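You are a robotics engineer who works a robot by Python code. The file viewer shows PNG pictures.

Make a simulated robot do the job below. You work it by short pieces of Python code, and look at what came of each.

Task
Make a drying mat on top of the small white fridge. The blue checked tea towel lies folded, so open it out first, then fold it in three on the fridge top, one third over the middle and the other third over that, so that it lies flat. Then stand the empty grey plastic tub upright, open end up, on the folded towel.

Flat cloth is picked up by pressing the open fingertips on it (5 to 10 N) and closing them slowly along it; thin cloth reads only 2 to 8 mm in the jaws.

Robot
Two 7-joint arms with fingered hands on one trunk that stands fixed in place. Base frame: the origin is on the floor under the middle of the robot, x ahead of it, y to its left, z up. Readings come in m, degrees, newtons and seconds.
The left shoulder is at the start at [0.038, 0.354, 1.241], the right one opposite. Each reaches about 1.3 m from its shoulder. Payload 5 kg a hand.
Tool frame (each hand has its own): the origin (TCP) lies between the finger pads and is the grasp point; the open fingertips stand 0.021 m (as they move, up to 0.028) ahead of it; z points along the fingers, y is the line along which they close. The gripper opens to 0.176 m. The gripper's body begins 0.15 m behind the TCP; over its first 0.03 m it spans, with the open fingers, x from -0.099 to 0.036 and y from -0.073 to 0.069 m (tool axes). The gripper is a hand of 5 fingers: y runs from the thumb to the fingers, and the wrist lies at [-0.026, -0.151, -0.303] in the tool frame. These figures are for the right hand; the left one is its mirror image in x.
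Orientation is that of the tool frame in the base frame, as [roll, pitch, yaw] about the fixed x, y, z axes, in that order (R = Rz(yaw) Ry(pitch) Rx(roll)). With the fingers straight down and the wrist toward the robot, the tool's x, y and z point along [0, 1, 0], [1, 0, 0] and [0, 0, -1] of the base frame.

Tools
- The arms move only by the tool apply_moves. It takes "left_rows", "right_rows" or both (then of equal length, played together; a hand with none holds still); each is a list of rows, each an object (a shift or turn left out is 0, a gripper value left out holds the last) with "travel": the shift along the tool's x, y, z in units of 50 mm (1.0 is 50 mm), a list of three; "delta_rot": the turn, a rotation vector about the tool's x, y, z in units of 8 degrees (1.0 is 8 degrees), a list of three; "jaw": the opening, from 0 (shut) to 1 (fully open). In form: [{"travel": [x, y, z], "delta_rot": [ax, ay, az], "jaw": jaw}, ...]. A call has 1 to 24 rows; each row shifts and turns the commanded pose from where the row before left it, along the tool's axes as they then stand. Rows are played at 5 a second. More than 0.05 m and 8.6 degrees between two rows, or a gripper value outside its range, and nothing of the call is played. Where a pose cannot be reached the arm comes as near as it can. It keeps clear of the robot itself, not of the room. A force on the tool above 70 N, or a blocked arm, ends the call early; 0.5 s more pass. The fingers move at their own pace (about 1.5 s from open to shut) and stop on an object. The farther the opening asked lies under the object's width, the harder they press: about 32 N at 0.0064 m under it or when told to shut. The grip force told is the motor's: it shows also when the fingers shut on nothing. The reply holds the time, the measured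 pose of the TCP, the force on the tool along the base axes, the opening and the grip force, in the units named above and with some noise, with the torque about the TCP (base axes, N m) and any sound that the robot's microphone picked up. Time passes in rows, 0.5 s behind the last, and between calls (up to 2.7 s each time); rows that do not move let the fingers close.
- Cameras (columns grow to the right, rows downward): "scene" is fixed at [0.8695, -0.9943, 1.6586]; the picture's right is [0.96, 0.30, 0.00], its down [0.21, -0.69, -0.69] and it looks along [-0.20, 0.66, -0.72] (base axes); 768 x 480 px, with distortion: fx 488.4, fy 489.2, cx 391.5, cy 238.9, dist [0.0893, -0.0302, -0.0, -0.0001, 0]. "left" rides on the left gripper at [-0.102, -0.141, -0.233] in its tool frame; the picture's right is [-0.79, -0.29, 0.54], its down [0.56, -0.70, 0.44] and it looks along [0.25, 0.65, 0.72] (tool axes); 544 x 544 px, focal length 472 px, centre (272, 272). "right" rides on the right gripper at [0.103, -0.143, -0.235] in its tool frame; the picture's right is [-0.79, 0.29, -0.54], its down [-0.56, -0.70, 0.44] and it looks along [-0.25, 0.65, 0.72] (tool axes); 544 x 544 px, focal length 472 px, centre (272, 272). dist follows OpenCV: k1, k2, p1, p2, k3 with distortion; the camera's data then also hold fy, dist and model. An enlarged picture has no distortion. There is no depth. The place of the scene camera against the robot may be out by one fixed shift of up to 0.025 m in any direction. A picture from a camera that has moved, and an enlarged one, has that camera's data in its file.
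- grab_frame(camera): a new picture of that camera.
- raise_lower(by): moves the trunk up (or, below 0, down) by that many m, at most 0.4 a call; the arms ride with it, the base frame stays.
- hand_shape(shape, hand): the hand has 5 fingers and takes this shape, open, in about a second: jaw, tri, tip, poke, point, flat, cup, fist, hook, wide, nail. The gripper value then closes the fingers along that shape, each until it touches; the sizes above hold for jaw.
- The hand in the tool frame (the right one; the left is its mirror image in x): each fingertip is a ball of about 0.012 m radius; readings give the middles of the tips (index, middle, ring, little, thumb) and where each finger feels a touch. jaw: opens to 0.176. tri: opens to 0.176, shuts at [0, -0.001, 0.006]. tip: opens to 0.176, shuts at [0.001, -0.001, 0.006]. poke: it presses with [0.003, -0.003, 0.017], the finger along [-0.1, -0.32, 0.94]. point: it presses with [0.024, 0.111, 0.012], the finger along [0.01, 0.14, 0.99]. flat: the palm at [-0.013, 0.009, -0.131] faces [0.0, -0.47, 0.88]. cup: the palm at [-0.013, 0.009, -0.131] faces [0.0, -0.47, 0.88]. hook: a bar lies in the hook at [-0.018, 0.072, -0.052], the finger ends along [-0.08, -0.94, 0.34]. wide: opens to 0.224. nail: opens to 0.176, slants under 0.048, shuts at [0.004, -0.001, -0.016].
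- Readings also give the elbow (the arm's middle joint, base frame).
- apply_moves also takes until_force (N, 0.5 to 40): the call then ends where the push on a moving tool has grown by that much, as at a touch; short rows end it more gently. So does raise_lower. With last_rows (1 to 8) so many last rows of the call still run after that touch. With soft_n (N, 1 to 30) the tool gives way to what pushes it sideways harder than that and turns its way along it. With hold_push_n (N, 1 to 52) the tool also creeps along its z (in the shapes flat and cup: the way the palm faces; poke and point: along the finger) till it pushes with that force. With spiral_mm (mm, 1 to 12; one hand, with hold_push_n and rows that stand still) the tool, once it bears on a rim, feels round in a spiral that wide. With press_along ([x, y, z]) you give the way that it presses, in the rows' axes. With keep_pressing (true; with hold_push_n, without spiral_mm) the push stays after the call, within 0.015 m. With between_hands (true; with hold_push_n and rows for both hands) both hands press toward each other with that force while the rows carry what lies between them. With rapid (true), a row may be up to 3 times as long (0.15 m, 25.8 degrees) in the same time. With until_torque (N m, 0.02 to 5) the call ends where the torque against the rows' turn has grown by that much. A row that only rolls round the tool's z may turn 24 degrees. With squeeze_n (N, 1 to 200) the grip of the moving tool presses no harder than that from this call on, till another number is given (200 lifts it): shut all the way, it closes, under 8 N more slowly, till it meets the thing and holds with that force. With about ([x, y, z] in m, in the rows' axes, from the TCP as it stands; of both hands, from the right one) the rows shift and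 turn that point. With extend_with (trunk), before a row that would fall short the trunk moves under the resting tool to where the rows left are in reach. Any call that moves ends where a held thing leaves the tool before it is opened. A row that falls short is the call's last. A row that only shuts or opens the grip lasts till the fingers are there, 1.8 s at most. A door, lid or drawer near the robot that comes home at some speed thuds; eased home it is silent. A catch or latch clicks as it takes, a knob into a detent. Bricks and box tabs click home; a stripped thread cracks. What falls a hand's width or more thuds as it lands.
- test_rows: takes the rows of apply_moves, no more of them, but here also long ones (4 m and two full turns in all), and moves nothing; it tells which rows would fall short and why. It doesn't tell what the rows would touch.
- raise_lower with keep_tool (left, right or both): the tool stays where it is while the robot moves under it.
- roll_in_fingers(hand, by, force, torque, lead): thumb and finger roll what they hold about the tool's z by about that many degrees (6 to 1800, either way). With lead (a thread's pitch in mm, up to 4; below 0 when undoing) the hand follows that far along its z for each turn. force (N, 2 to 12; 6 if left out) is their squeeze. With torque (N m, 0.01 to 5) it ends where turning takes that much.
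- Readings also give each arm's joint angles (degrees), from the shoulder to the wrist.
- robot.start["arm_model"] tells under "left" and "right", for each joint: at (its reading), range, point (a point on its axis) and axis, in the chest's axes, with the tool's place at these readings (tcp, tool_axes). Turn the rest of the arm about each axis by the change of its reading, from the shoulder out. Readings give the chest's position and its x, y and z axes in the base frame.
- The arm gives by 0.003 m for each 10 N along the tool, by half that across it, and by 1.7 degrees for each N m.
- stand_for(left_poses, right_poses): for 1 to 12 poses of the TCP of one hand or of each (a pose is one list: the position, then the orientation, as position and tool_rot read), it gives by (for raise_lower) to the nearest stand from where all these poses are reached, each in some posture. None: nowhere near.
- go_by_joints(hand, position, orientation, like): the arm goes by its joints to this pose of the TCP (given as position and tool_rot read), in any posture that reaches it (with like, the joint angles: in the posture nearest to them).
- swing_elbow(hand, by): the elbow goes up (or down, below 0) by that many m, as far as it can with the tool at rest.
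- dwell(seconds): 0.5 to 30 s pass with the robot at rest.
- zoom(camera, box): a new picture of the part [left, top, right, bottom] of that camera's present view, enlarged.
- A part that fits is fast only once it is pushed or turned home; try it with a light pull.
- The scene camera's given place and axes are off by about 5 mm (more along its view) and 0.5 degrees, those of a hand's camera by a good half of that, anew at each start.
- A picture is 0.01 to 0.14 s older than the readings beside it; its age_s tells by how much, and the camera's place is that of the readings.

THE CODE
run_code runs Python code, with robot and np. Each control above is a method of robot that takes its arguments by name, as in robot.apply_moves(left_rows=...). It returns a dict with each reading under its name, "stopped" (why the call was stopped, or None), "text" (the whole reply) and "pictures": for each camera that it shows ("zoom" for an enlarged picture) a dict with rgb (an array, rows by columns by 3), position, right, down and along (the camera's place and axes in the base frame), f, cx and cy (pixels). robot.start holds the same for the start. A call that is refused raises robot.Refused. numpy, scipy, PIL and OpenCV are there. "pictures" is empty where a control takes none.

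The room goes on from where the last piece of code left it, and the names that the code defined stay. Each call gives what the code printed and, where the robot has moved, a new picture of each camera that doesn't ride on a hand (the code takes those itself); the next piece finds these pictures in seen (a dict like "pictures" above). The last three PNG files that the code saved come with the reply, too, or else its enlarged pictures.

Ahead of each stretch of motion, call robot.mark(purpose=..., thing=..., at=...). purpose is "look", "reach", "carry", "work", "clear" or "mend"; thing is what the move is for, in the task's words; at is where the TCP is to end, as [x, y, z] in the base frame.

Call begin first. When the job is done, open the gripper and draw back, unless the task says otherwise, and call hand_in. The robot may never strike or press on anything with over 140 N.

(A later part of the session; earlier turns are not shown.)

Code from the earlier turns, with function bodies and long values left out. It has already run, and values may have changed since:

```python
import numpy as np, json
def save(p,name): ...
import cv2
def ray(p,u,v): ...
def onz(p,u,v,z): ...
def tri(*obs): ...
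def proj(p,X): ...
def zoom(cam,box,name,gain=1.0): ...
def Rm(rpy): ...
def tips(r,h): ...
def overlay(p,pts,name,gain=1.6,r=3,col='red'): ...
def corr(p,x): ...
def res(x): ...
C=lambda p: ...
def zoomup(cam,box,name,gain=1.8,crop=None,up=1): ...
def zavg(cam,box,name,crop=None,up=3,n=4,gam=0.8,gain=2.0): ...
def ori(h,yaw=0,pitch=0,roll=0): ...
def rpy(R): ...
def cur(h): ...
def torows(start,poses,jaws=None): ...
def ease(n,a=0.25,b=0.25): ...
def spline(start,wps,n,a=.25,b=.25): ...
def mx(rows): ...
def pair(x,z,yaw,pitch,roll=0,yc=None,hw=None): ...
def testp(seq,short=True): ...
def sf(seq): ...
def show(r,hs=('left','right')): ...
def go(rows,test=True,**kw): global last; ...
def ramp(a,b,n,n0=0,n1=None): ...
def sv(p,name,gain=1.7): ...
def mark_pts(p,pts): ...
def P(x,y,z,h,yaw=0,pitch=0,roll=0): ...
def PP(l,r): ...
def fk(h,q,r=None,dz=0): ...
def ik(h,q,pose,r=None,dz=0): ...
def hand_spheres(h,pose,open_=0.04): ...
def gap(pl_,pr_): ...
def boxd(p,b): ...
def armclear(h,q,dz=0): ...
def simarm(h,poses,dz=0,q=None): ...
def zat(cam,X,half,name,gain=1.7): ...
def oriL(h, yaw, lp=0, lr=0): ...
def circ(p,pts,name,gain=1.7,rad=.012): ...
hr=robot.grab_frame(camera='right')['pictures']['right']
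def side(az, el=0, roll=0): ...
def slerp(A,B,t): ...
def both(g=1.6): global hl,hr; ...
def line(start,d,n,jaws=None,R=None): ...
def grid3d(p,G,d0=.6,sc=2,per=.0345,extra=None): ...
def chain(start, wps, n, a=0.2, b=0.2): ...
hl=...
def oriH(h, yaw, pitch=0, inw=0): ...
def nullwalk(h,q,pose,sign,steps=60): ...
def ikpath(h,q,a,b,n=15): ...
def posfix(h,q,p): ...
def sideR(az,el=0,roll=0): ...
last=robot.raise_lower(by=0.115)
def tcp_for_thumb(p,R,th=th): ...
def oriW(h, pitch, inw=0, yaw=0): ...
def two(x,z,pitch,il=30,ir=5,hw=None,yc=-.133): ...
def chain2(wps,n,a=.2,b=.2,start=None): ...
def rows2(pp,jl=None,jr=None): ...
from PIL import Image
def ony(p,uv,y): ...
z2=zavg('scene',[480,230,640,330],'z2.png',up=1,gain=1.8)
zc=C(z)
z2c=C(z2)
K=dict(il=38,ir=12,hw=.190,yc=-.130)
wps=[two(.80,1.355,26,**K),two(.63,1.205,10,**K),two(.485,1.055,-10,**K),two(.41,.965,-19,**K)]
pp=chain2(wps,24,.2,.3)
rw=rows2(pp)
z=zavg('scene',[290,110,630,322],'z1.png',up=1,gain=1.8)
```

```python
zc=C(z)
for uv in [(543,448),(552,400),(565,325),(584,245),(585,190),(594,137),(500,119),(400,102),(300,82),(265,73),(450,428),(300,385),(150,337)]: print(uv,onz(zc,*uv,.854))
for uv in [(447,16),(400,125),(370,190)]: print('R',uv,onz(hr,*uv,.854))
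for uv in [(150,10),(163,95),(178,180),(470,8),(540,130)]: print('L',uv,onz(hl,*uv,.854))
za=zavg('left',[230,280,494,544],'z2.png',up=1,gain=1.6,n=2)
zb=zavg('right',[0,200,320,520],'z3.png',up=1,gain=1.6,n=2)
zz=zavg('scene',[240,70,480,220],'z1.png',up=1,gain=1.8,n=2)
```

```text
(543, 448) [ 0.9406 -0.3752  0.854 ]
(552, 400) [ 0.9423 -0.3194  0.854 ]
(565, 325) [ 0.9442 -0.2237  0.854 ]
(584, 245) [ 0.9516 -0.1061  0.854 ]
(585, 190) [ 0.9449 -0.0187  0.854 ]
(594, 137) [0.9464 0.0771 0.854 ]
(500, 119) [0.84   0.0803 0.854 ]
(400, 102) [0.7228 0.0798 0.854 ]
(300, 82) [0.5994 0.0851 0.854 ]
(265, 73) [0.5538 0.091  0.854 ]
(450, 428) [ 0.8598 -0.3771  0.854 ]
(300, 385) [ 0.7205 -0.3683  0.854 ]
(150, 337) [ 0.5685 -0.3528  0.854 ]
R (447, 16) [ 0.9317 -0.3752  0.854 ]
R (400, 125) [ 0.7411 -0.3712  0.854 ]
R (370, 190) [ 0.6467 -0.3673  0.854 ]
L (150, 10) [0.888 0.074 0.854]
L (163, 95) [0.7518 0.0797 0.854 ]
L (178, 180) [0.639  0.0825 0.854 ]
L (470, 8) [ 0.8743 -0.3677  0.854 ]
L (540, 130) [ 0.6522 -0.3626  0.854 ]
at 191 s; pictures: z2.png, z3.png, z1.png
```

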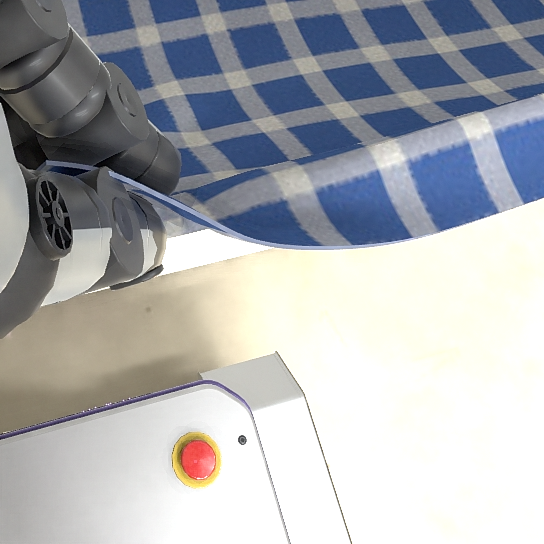

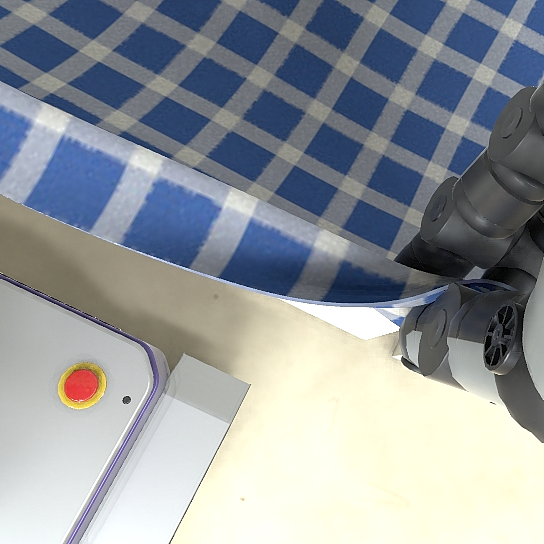

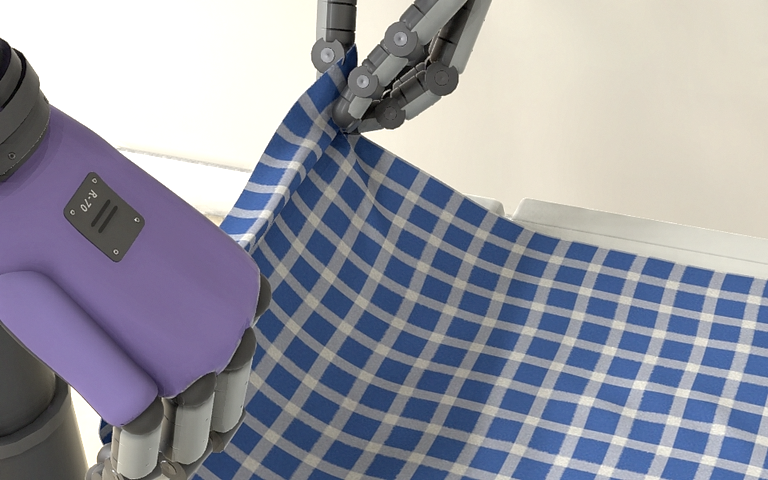

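```python
from PIL import ImageDraw
def projN(p,X):
    X=X-np.array(p['position']);w=X@np.array(p['along'])
    x=X@np.array(p['right'])/w;y=X@np.array(p['down'])/w
    if 'dist' in p and p['dist'] is not None:
        k=p['dist'];r2=x*x+y*y;s=1+k[0]*r2+k[1]*r2*r2;x=x*s;y=y*s
    return p['f']*x+p['cx'],p.get('fy',p['f'])*y+p['cy']
def rect(p,name,zz=.853,x0=.42,x1=1.06,y0=-.45,y1=.17,res=.0007,gain=1.8,rgb=None,step=.05):
    xs=np.arange(x0,x1,res);ys=np.arange(y1,y0,-res);X,Y=np.meshgrid(xs,ys)
    u,v=projN(p,np.stack([X,Y,np.full_like(X,zz)],-1))
    im=cv2.remap(p['rgb'] if rgb is None else rgb,u.astype(np.float32),v.astype(np.float32),cv2.INTER_CUBIC)
    raw=im.copy()
    im=Image.fromarray(np.clip(im.astype(float)*gain,0,255).astype(np.uint8));d=ImageDraw.Draw(im)
    for x in np.arange(np.ceil(x0/step)*step,x1,step):
        d.line([((x-x0)/res,0),((x-x0)/res,12)],fill='red');d.text(((x-x0)/res+2,12),'%.2f'%x,fill='red')
        for y in np.arange(np.ceil(y0/step)*step,y1,step):
            a,b=(x-x0)/res,(y1-y)/res;d.ellipse([a-1.5,b-1.5,a+1.5,b+1.5],fill='red')
    for y in np.arange(np.ceil(y0/step)*step,y1,step): d.text((2,(y1-y)/res-5),'%.2f'%y,fill='red')
    im.save(name);return raw,xs,ys
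raw,xs,ys=rect(zc,'r1.png')
from scipy.signal import find_peaks
for yy in (-.25,-.13,0.02):
    pr_=raw[np.abs(ys-yy)<.02].astype(float).mean(0)[:,0]
    pk,_=find_peaks(cv2.GaussianBlur(pr_[None],(0,0),5)[0],prominence=5,distance=25);print(yy,np.round(xs[pk],3))
zq=zavg('left',[130,0,544,414],'z2.png',up=2,gain=1.5,n=2)
```

```text
-0.25 [0.437 0.477 0.514 0.549 0.582 0.617 0.651 0.685 0.72  0.753 0.787 0.822
 0.856 0.89  0.923 1.   ]
-0.13 [0.444 0.484 0.52  0.554 0.589 0.623 0.657 0.691 0.725 0.759 0.794 0.827
 0.862 0.895 0.929 0.997]
0.02 [0.444 0.48  0.517 0.552 0.587 0.621 0.655 0.689 0.723 0.757 0.792 0.826
 0.859 0.892 0.926 1.012]
at 191 s; pictures: r1.png, z2.png
```

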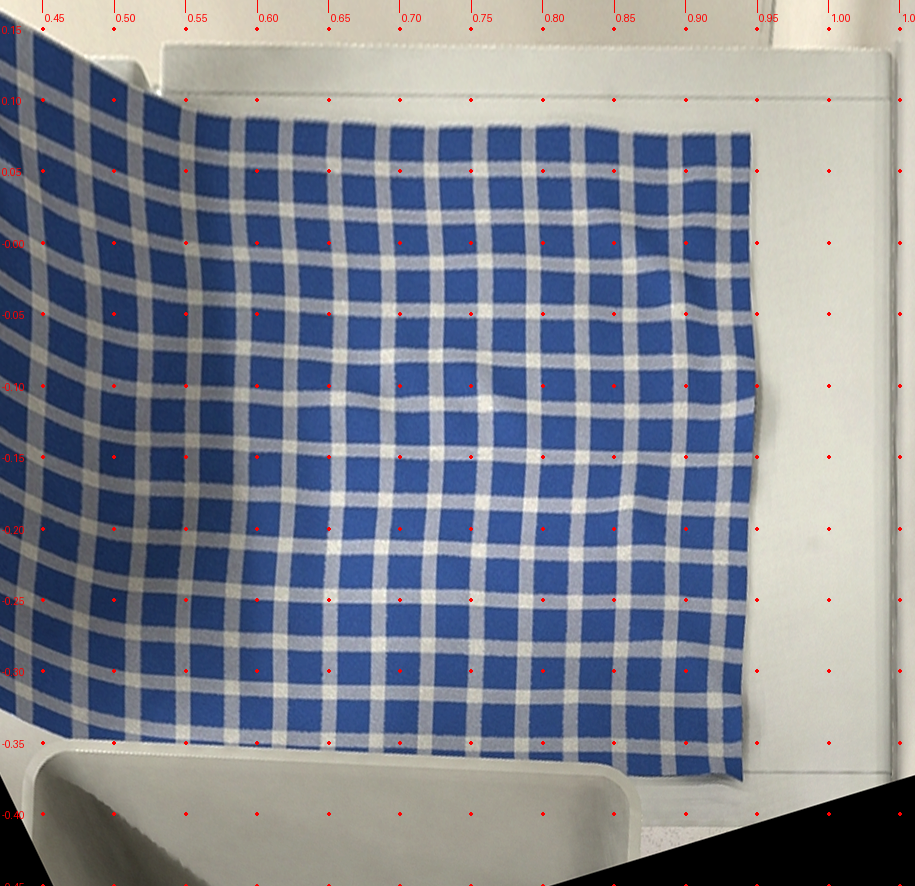

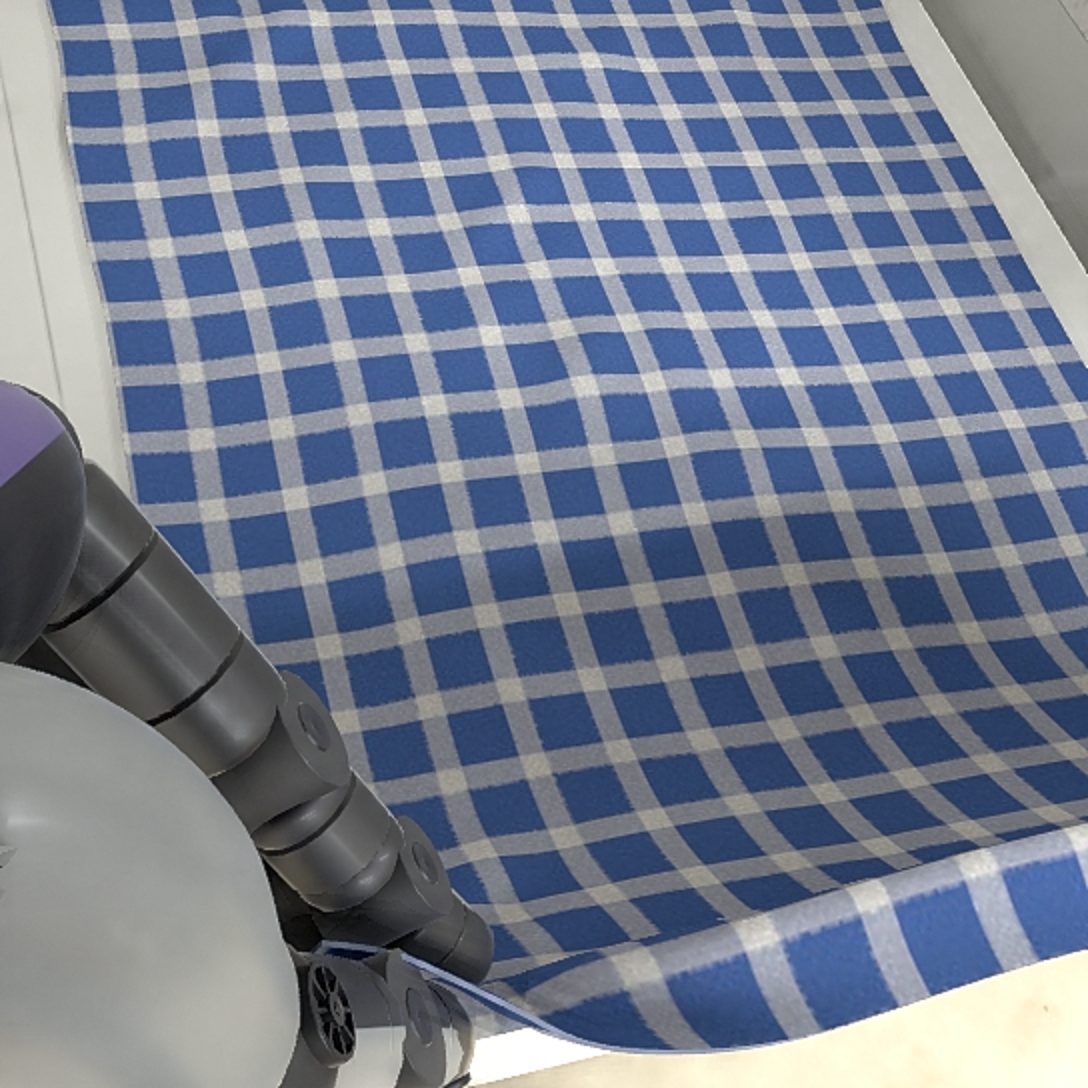

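```python
K=dict(il=34,ir=10,hw=.190,yc=-.131)
wf=two(.348,.893,-27,**K)
pp=chain2([two(.372,.925,-23,**K),wf],8,.3,.4)
rw=rows2(pp);print(mx(rw['left']),mx(rw['right']))
for h in pp: simarm(h,pp[h],0)
K2=dict(il=30,ir=6,hw=.190,yc=-.139)
for pe in (-30,-45):
    print('pitch',pe)
    testp([wf,two(.40,1.0,-30,**K),two(.50,1.045,-35,**K2),two(.60,1.01,pe,**K2),two(.68,.90,pe,**K2)])
robot.mark(purpose='work',thing='blue checked tea towel',at=[.348,.059,.893])
go(rw);show(last)
z=zavg('scene',[230,100,630,350],'z1.png',up=1,gain=1.8,n=2)
both()
```

```text
(np.float64(0.36), np.float64(0.24)) (np.float64(0.37), np.float64(0.22))
left q [  61.   43. -117.  127.   19.  -47.  129.] err 0.0 elbow [0.3525 0.6736 1.3545] {'tub': 0.579, 'counter': 0.49, 'wall': 0.546, 'carton': 0.865}
right q [ 10.  61. -50. 131.  38. -72.  66.] err 0.0 elbow [ 0.093  -0.778   1.2996] {'tub': 0.116, 'counter': 0.027, 'wall': 0.538, 'carton': 0.441}
pitch -30
every row is in reach
pitch -45
every row is in reach
t 193.5 stopped None
left [0.3503, 0.059, 0.8926] [-148.4, 29.8, 106.8] F [-0.2, -3.8, 0.2] w 0.0 gf 30.1 elb [0.3453, 0.6732, 1.3541]
right [0.349, -0.3209, 0.8929] [-152.6, -8.8, 85.4] F [0.8, 2.9, 0.4] w 0.0 gf 30.0 elb [0.0823, -0.7829, 1.3089]
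at 194 s; pictures: scene, z1.png, hr.png, hl.png
```

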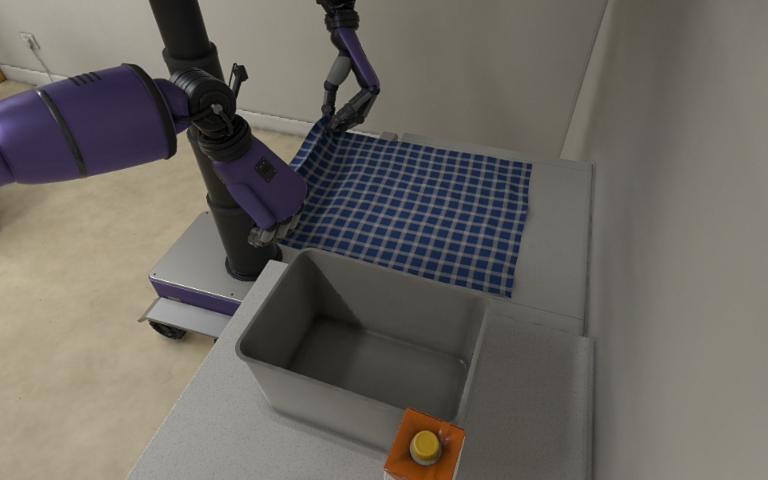

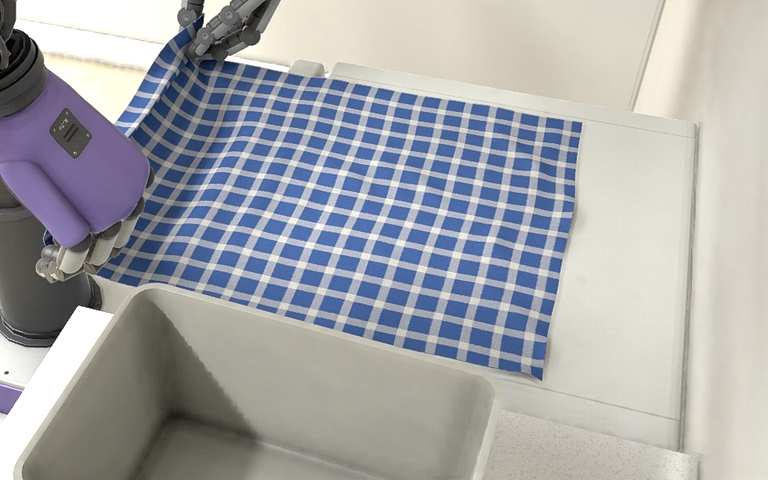

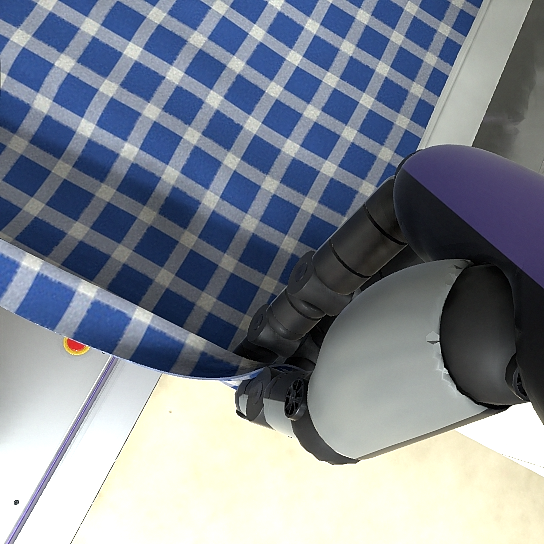

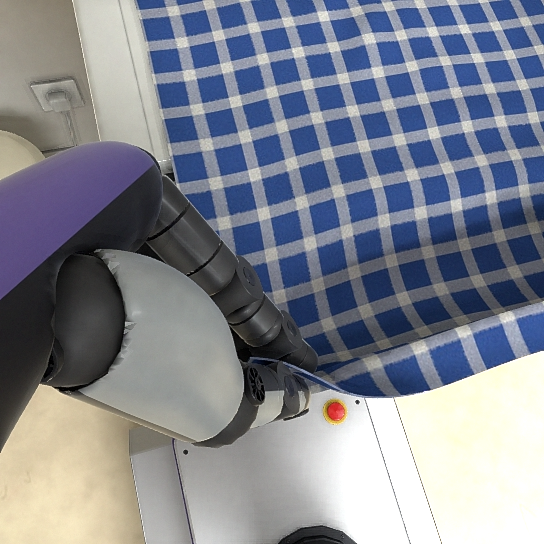

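```python
zc=C(z)
raw,xs,ys=rect(zc,'r1.png',x0=.33)
for uv in [(542,380),(553,305),(575,205),(582,122),(290,72),(298,61),(325,66),(335,64)]: print(uv,onz(zc,*uv,.853))
for yy in (-.25,-.13,0.02):
    pr_=raw[np.abs(ys-yy)<.02].astype(float).mean(0)[:,0]
    pk,_=find_peaks(cv2.GaussianBlur(pr_[None],(0,0),5)[0],prominence=5,distance=25);print(yy,np.round(xs[pk],3))
zz=zavg('scene',[330,100,450,175],'z2.png',up=1,gain=1.8,n=2)
```

```text
(542, 380) [ 0.9041 -0.3598  0.853 ]
(553, 305) [ 0.9014 -0.2516  0.853 ]
(575, 205) [ 0.9059 -0.0775  0.853 ]
(582, 122) [0.8958 0.0938 0.853 ]
(290, 72) [0.4771 0.0935 0.853 ]
(298, 61) [0.4796 0.1235 0.853 ]
(325, 66) [0.5216 0.1224 0.853 ]
(335, 64) [0.5342 0.1314 0.853 ]
-0.25 [0.392 0.417 0.448 0.476 0.511 0.543 0.577 0.611 0.646 0.68  0.714 0.748
 0.782 0.816 0.85  0.883 1.003]
-0.13 [0.35  0.389 0.422 0.45  0.479 0.513 0.546 0.58  0.613 0.648 0.683 0.716
 0.751 0.784 0.818 0.852 0.885 1.002]
0.02 [0.347 0.38  0.41  0.441 0.473 0.506 0.539 0.574 0.609 0.642 0.676 0.711
 0.745 0.779 0.812 0.845 0.879 1.016]
at 194 s; pictures: r1.png, z2.png
```

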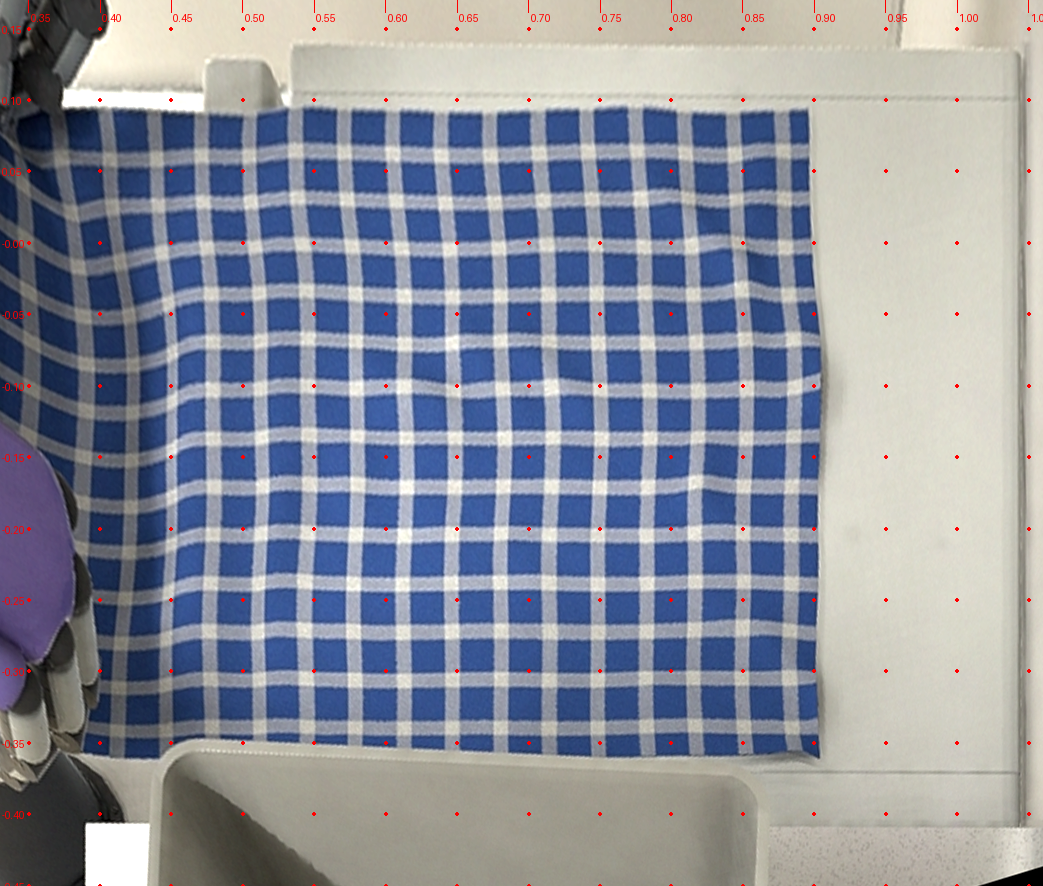

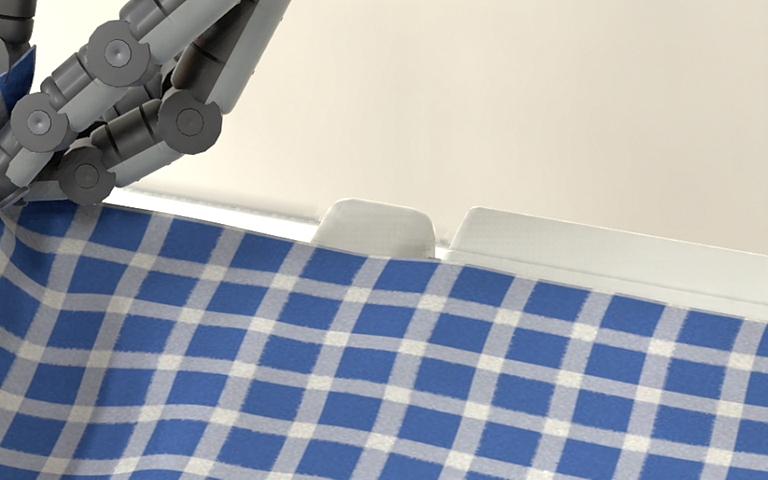

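```python
def twoS(x,z,p,dx=.003,**k):
    t=two(x,z,p,**k);t['left']=(t['left'][0]-[dx,0,0],t['left'][1]);t['right']=(t['right'][0]+[dx,0,0],t['right'][1]);return t
K2=dict(il=32,ir=8,hw=.1895,yc=-.132)
wps=[two(.360,.955,-29,**K),twoS(.398,1.008,-32,**K2),twoS(.470,1.038,-38,**K2),twoS(.545,.988,-44,**K2)]
pp=chain2(wps,20,.2,.25)
rw=rows2(pp);print(mx(rw['left']),mx(rw['right']))
for h in pp: simarm(h,pp[h],0)
robot.mark(purpose='work',thing='blue checked tea towel',at=[.545,.057,.988])
go(rw);show(last)
z=zavg('scene',[270,100,590,300],'z1.png',up=1,gain=1.8,n=2)
both()
```

```text
(np.float64(0.42), np.float64(0.18)) (np.float64(0.41), np.float64(0.18))
left q [  83.   35. -116.  103.   91.  -40.   84.] err 0.0001 elbow [0.445  0.6154 1.4869] {'tub': 0.568, 'counter': 0.491, 'wall': 0.373, 'carton': 0.823}
right q [ 39.  43. -49. 100.  65. -97.  48.] err 0.0 elbow [ 0.2819 -0.6736  1.2734] {'tub': 0.085, 'counter': 0.029, 'wall': 0.33, 'carton': 0.331}
t 198.0 stopped None
left [0.5412, 0.0572, 0.9908] [-131.1, 22.4, 113.3] F [0.9, -2.5, -0.6] w 0.0 gf 29.6 elb [0.4381, 0.6225, 1.4874]
right [0.5473, -0.3219, 0.9895] [-135.4, -5.7, 84.6] F [-0.1, 2.8, -0.3] w 0.0 gf 30.7 elb [0.2696, -0.6822, 1.2789]
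at 198 s; pictures: scene, z1.png, hr.png, hl.png
```

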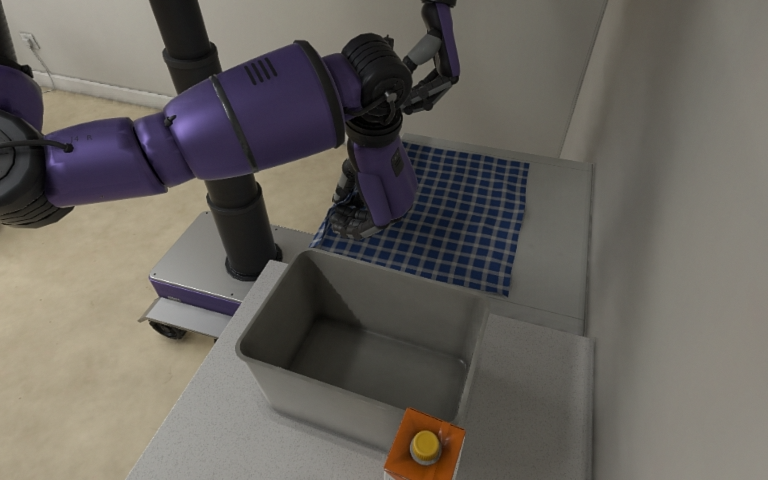

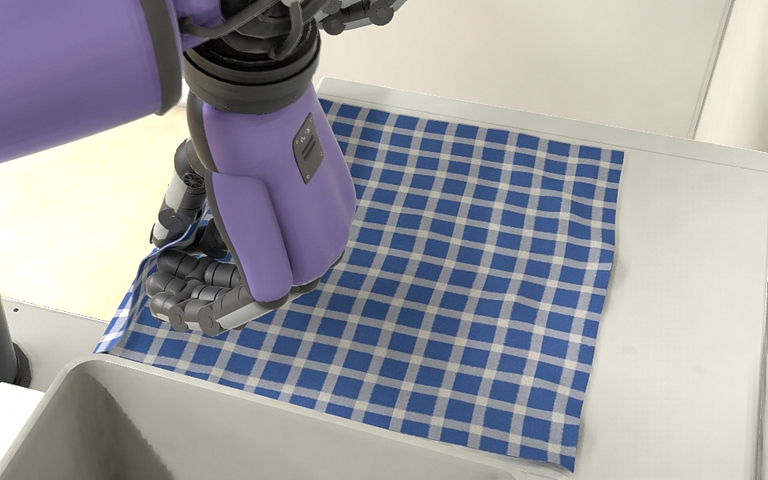

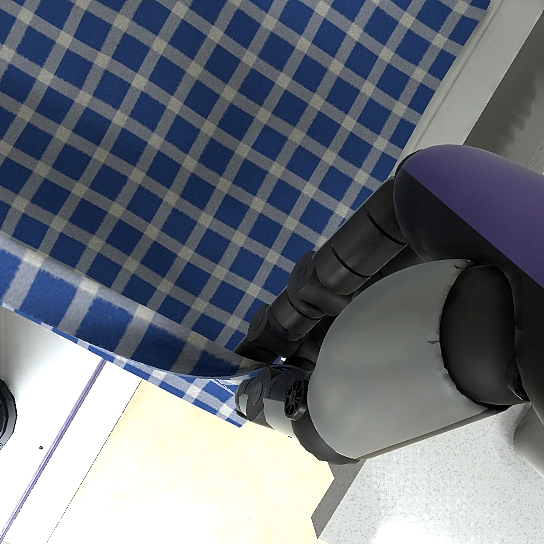

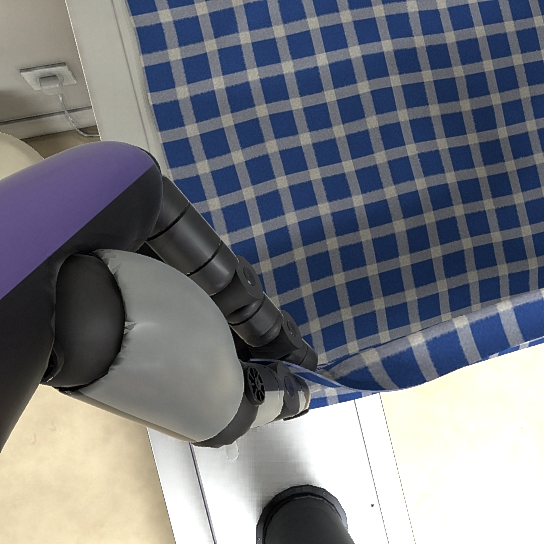

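```python
zc=C(z)
for uv in [(574,472),(592,350),(616,250),(624,151)]: print('far',uv,onz(zc,*uv,.853))
for uv in [(94,352)]: print('loop',uv,onz(zc,*uv,.858),ony(zc,uv,-.362))
for uv in [(240,427),(140,380),(100,358)]: print('R',uv,onz(hr,*uv,.858))
for uv in [(312,408),(380,392),(500,353),(543,343)]: print('L',uv,onz(hl,*uv,.858))
za=zavg('left',[280,240,544,504],'z2.png',up=1,gain=1.6,n=2)
zb=zavg('right',[0,200,320,520],'z3.png',up=1,gain=1.6,n=2)
zz=zavg('scene',[280,170,420,257],'z1.png',up=1,gain=1.8,n=2)
```

```text
far (574, 472) [ 0.8987 -0.3587  0.853 ]
far (592, 350) [ 0.8947 -0.214   0.853 ]
far (616, 250) [ 0.8996 -0.0701  0.853 ]
far (624, 151) [0.889  0.0944 0.853 ]
loop (94, 352) [ 0.4587 -0.3524  0.858 ] [ 0.4647 -0.362   0.8698]
R (240, 427) [ 0.4606 -0.361   0.858 ]
R (140, 380) [ 0.4573 -0.2623  0.858 ]
R (100, 358) [ 0.4585 -0.2234  0.858 ]
L (312, 408) [0.4683 0.019  0.858 ]
L (380, 392) [ 0.4642 -0.0464  0.858 ]
L (500, 353) [ 0.4665 -0.1729  0.858 ]
L (543, 343) [ 0.4636 -0.2204  0.858 ]
at 198 s; pictures: z2.png, z3.png, z1.png
```

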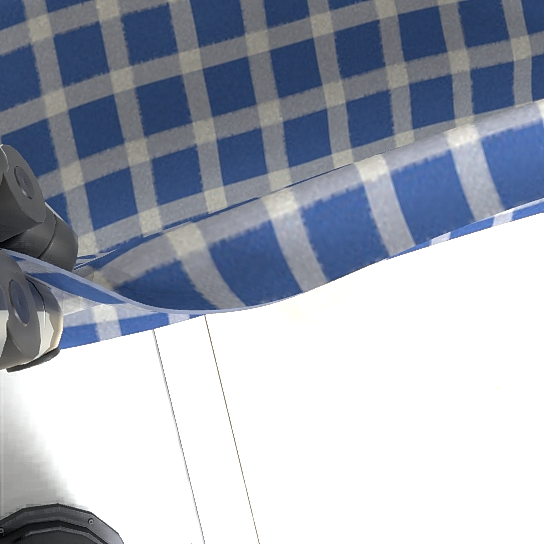

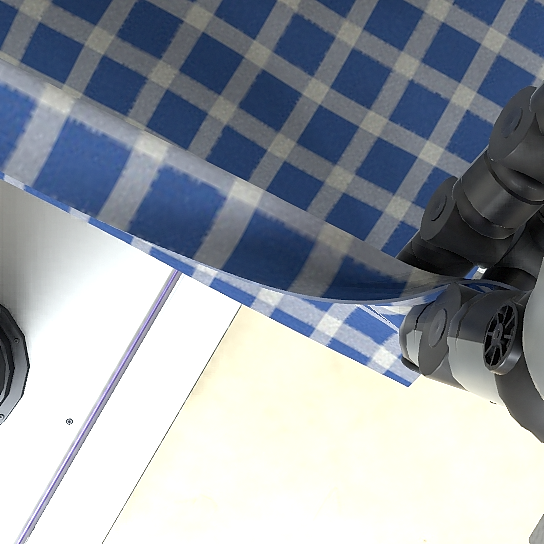

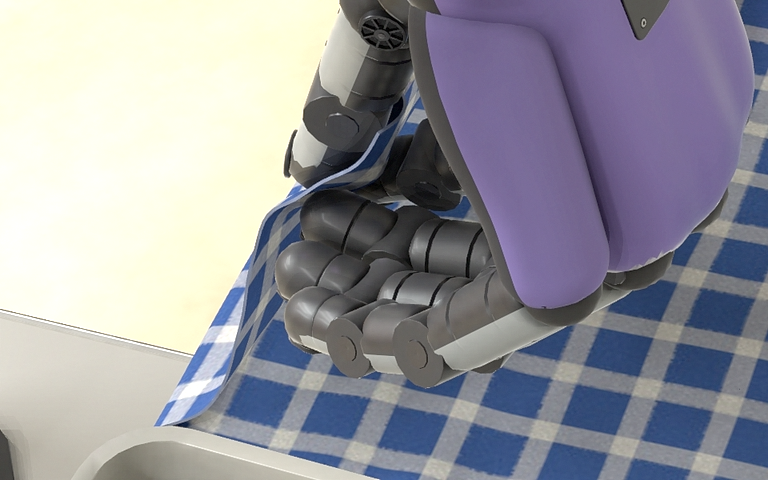

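```python
zz=C(zavg('scene',[370,40,490,115],'z1.png',up=1,gain=2.2,n=2))
print(last['left_fingertips'] if 'left_fingertips' in last else [k for k in last if k.startswith('left')])
print([ (j.get('range')) for j in robot.start['arm_model']['right']['joints']] if 'joints' in robot.start['arm_model']['right'] else robot.start['arm_model']['right'])
print(last['left_joint angles'],last['right_joint angles'])
zr=C(zavg('scene',[310,170,430,245],'z2.png',up=1,gain=2.2,n=2))
```

```text
[[-0.0103, 0.004, 0.007], [0.0206, 0.0085, 0.008], [0.0486, 0.005, 0.0002], [0.0741, 0.0097, -0.0211], [0.005, -0.0132, 0.0064]]
{'at': [68.84, 64.81, -26.42, 132.83, 75.11, -107.16, 51.97], 'range': [[-66.0, 170.0], [-23.0, 147.0], [-147.0, 147.0], [2.0, 144.0], [-164.0, 164.0], [-115.0, 115.0], [-172.0, 172.0]], 'point': [[0.0021, -0.2683, -0.0006], [0.0021, -0.3541, -0.0006], [0.0618, -0.4896, -0.0227], [0.2266, -0.7988, -0.0487], [0.2891, -0.7073, 0.0553], [0.3623, -0.471, 0.2477], [0.3995, -0.4711, 0.2072]], 'axis': [[0.0, -1.0, 0.0], [-0.3474, 0.0, -0.9377], [0.3991, -0.9049, -0.1479], [-0.6053, -0.3812, 0.6988], [0.2338, 0.7541, 0.6138], [0.5798, -0.6149, 0.5345], [0.6768, -0.0018, -0.7362]], 'slides': [False, False, False, False, False, False, False], 'tcp': [0.5418, -0.4455, -0.0389], 'tool_axes': [[0.0001, 1.0, -0.0024], [0.9952, 0.0001, 0.0974], [0.0974, -0.0024, -0.9952]]}
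[82.9, 36.3, -115.2, 105.4, 88.3, -40.5, 86.5] [38.3, 44.4, -48.7, 103.2, 65.4, -97.2, 49.5]
at 198 s; pictures: z1.png, z2.png
```

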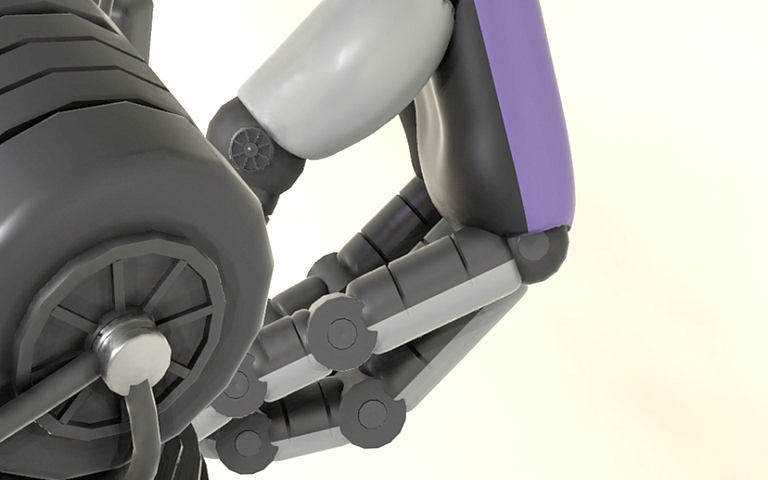

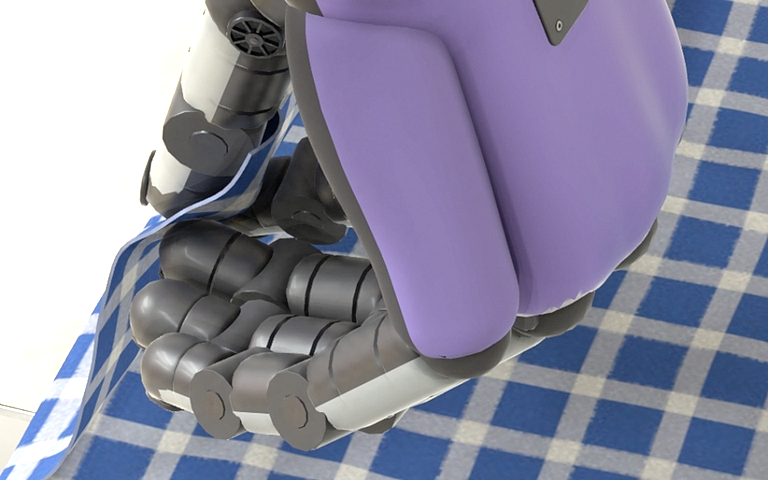

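```python
def on_toolx(p,uv,h,xt):
    o,d=ray(p,*uv);q,R=cur(h);ot=R.T@(o-q);dt=R.T@d;t=(xt-ot[0])/dt[0];return np.round(ot+dt*t,3),np.round(o+d*t,3)
print('R little DIP',on_toolx(zr,(210,405),'right',-.087))
print('R little PIP',on_toolx(zr,(295,410),'right',-.087))
print('L lower DIP',on_toolx(zz,(248,443),'left',.063),on_toolx(zz,(248,443),'left',.037))
print('L lower PIP',on_toolx(zz,(372,413),'left',.063),on_toolx(zz,(372,413),'left',.037))
print('L index DIP',on_toolx(zz,(237,385),'left',-.023))
print('L index PIP',on_toolx(zz,(342,333),'left',-.023),on_toolx(zz,(533,247),'left',-.03))
print(tips(last,'left'),tips(last,'right'))
```

```text
R little DIP (array([-0.087,  0.017, -0.035]), array([ 0.575, -0.413,  0.994]))
R little PIP (array([-0.087,  0.03 , -0.062]), array([ 0.604, -0.416,  1.004]))
L lower DIP (array([ 0.063,  0.043, -0.008]), array([0.554, 0.115, 0.941])) (array([ 0.037,  0.038, -0.008]), array([0.56 , 0.093, 0.955]))
L lower PIP (array([ 0.063,  0.071, -0.053]), array([0.6  , 0.138, 0.95 ])) (array([ 0.037,  0.065, -0.052]), array([0.605, 0.116, 0.963]))
L index DIP (array([-0.023,  0.007, -0.021]), array([0.567, 0.049, 1.008]))
L index PIP (array([-0.023,  0.021, -0.063]), array([0.602, 0.071, 1.023])) (array([-0.03 ,  0.048, -0.137]), array([0.668, 0.104, 1.052]))
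[[0.5437 0.0447 0.9877]
 [0.535  0.0704 0.9722]
 [0.5269 0.0983 0.9687]
 [0.5336 0.1312 0.9686]
 [0.5261 0.0581 0.9942]] [[ 0.5486 -0.3088  0.9789]
 [ 0.5438 -0.3395  0.9801]
 [ 0.5464 -0.3686  0.9801]
 [ 0.5617 -0.3982  0.9901]
 [ 0.5349 -0.3222  0.9948]]
at 198 s; pictures: none, as the robot has not moved
```

```python
K2=dict(il=32,ir=8,hw=.1895,yc=-.132)
wps=[twoS(.583,.945,-46,dx=.004,**K2),twoS(.619,.904,-47,dx=.004,**K2)]
pp=chain2(wps,9,.3,.4)
rw=rows2(pp);print(mx(rw['left']),mx(rw['right']))
for h in pp: simarm(h,pp[h],0)
robot.mark(purpose='work',thing='blue checked tea towel',at=[.615,.057,.904])
go(rw);show(last)
z=zavg('scene',[270,100,590,300],'z1.png',up=1,gain=1.8,n=2)
both()
```

```text
(np.float64(0.39), np.float64(0.08)) (np.float64(0.39), np.float64(0.07))
left q [  74.   29. -111.   82.  103.  -43.   65.] err 0.0 elbow [0.4568 0.5625 1.4154] {'tub': 0.567, 'counter': 0.488, 'wall': 0.285, 'carton': 0.808}
right q [ 43.  34. -52.  78.  63. -93.  38.] err 0.0 elbow [ 0.3321 -0.6097  1.2556] {'tub': 0.085, 'counter': 0.024, 'wall': 0.238, 'carton': 0.286}
t 200.7 stopped None
left [0.6147, 0.0577, 0.9029] [-128.2, 21.2, 114.7] F [-0.2, -2.4, 0.7] w 0.0 gf 29.6 elb [0.4489, 0.5729, 1.4235]
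right [0.6237, -0.3223, 0.9033] [-132.9, -5.6, 83.8] F [-0.6, 2.4, -0.2] w 0.0 gf 30.0 elb [0.3165, -0.6195, 1.2544]
at 201 s; pictures: scene, z1.png, hr.png, hl.png
```

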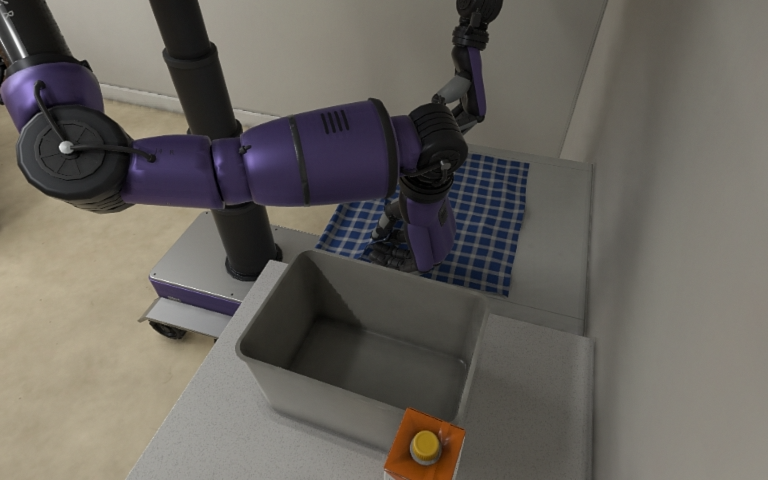

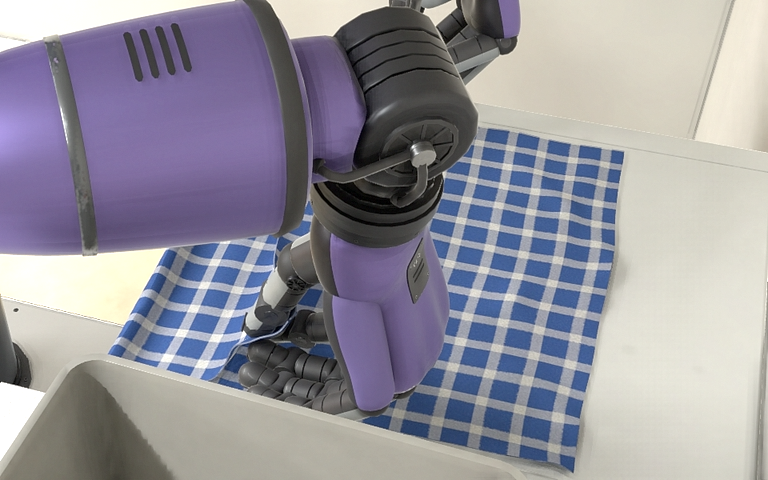

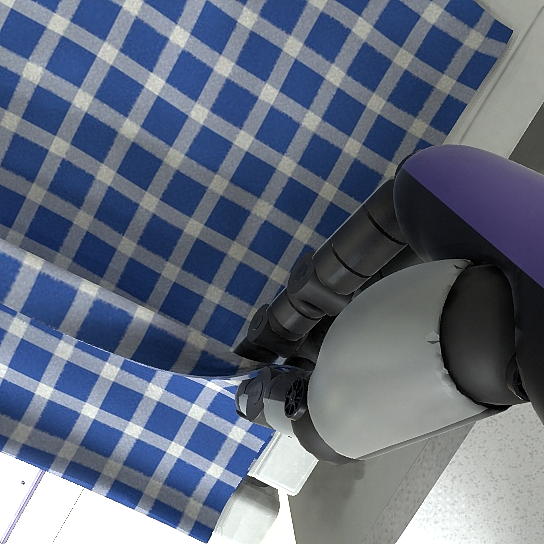

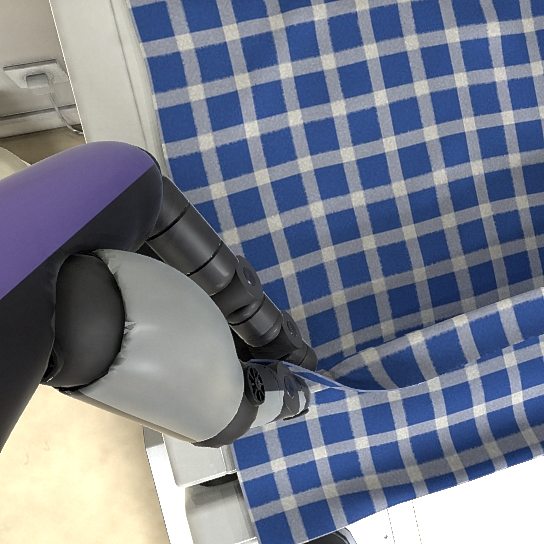

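```python
zc=C(z)
for uv in [(108,353),(140,295),(165,250)]: print('loop',uv,onz(zc,*uv,.858))
for uv in [(207,543),(100,497),(0,452),(215,522),(245,480)]: print('R',uv,onz(hr,*uv,.858))
for uv in [(310,543),(400,505),(543,450),(255,525),(237,460)]: print('L',uv,onz(hl,*uv,.858))
for uv in [(513,33)]: print('Rfar',onz(hr,*uv,.856))
za=zavg('left',[230,230,544,544],'z2.png',up=2,gain=1.6,n=2)
zb=zavg('right',[0,224,320,544],'z3.png',up=2,gain=1.6,n=2)
```

```text
loop (108, 353) [ 0.4716 -0.3499  0.858 ]
loop (140, 295) [ 0.4705 -0.2708  0.858 ]
loop (165, 250) [ 0.4697 -0.2039  0.858 ]
R (207, 543) [ 0.4747 -0.3624  0.858 ]
R (100, 497) [ 0.4727 -0.2761  0.858 ]
R (0, 452) [ 0.4723 -0.2002  0.858 ]
R (215, 522) [ 0.4925 -0.3592  0.858 ]
R (245, 480) [ 0.5321 -0.3621  0.858 ]
L (310, 543) [0.4734 0.058  0.858 ]
L (400, 505) [ 0.4782 -0.0144  0.858 ]
L (543, 450) [ 0.4823 -0.1392  0.858 ]
L (255, 525) [0.5   0.093 0.858]
L (237, 460) [0.5497 0.0943 0.858 ]
Rfar [ 0.8939 -0.3604  0.856 ]
at 201 s; pictures: z2.png, z3.png
```

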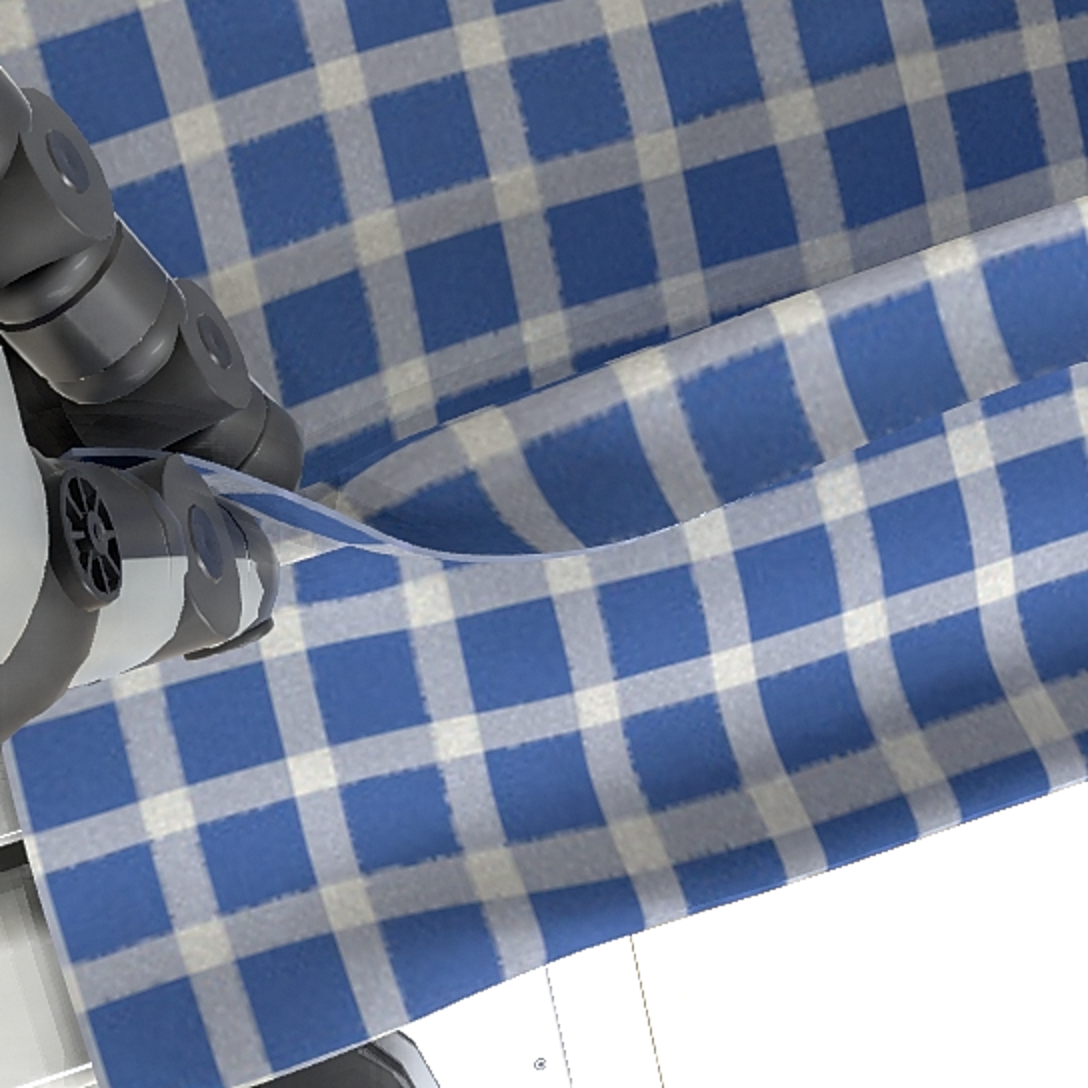

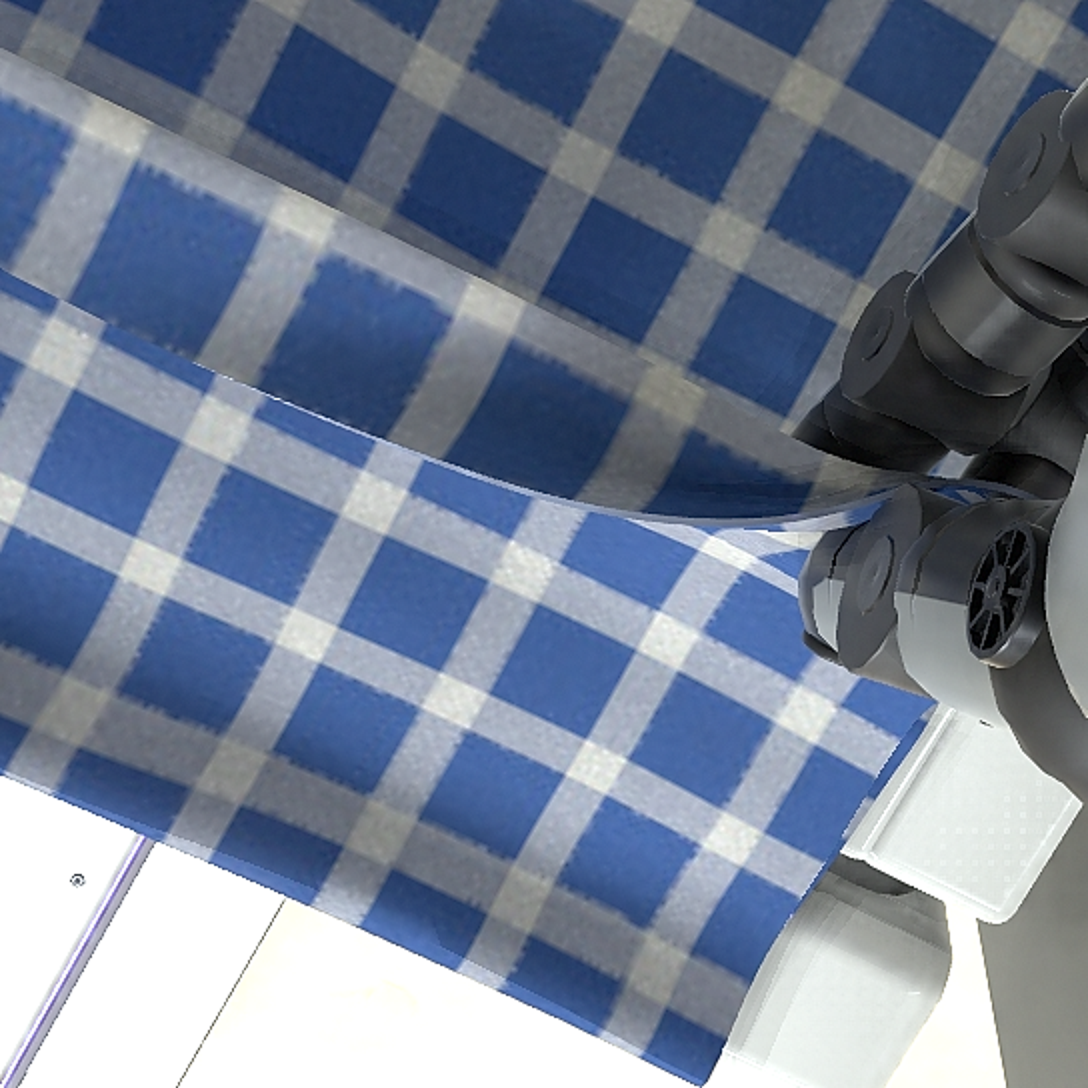

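```python
pp={}
for h in('left','right'):
    p,R=cur(h);s=1 if h=='left' else -1
    d=[(.004,0),(.008,-.001),(.011,.001),(.014,.003),(.018,.005),(.025,.006),(.036,.008),(.052,.011),(.070,.016),(.088,.024),(.102,.032),(.110,.038)]
    Rend=oriW(h,-28,22 if h=='left' else 6)
    fr=[0,0,0,0,0,0,.05,.15,.35,.6,.85,1]
    pp[h]=[(p+[a,0,b],slerp(R,Rend,f)) for (a,b),f in zip(d,fr)]
j=[0,0,.08,.16,.22,.26,.3,.33,.36,.36,.36,.36]
rw=rows2(pp,j,j);print(mx(rw['left']),mx(rw['right']))
for h in pp: simarm(h,pp[h],0)
robot.mark(purpose='clear',thing='blue checked tea towel',at=[.725,.057,.941])
go(rw);show(last)
z=zavg('scene',[270,100,590,300],'z1.png',up=1,gain=1.8,n=2)
both()
```

```text
(np.float64(0.39), np.float64(0.67)) (np.float64(0.39), np.float64(0.59))
left q [  82.   24. -116.   82.   86.  -40.   73.] err 0.0002 elbow [0.4878 0.5247 1.4787] {'tub': 0.566, 'counter': 0.487, 'wall': 0.213, 'carton': 0.782}
right q [ 45.  35. -52.  83.  53. -83.  38.] err 0.0 elbow [ 0.3433 -0.6163  1.2739] {'tub': 0.084, 'counter': 0.022, 'wall': 0.201, 'carton': 0.278}
t 204.5 stopped None
left [0.7244, 0.0591, 0.9389] [-150.1, 19.2, 100.8] F [0.4, -0.1, 0.4] w 0.0617 gf 0.1 elb [0.4824, 0.5313, 1.4898]
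right [0.7323, -0.3229, 0.942] [-151.7, -4.9, 87.2] F [-0.7, 0.2, 0.7] w 0.0627 gf 0.2 elb [0.3312, -0.6259, 1.2744]
at 205 s; pictures: scene, z1.png, hr.png, hl.png
```

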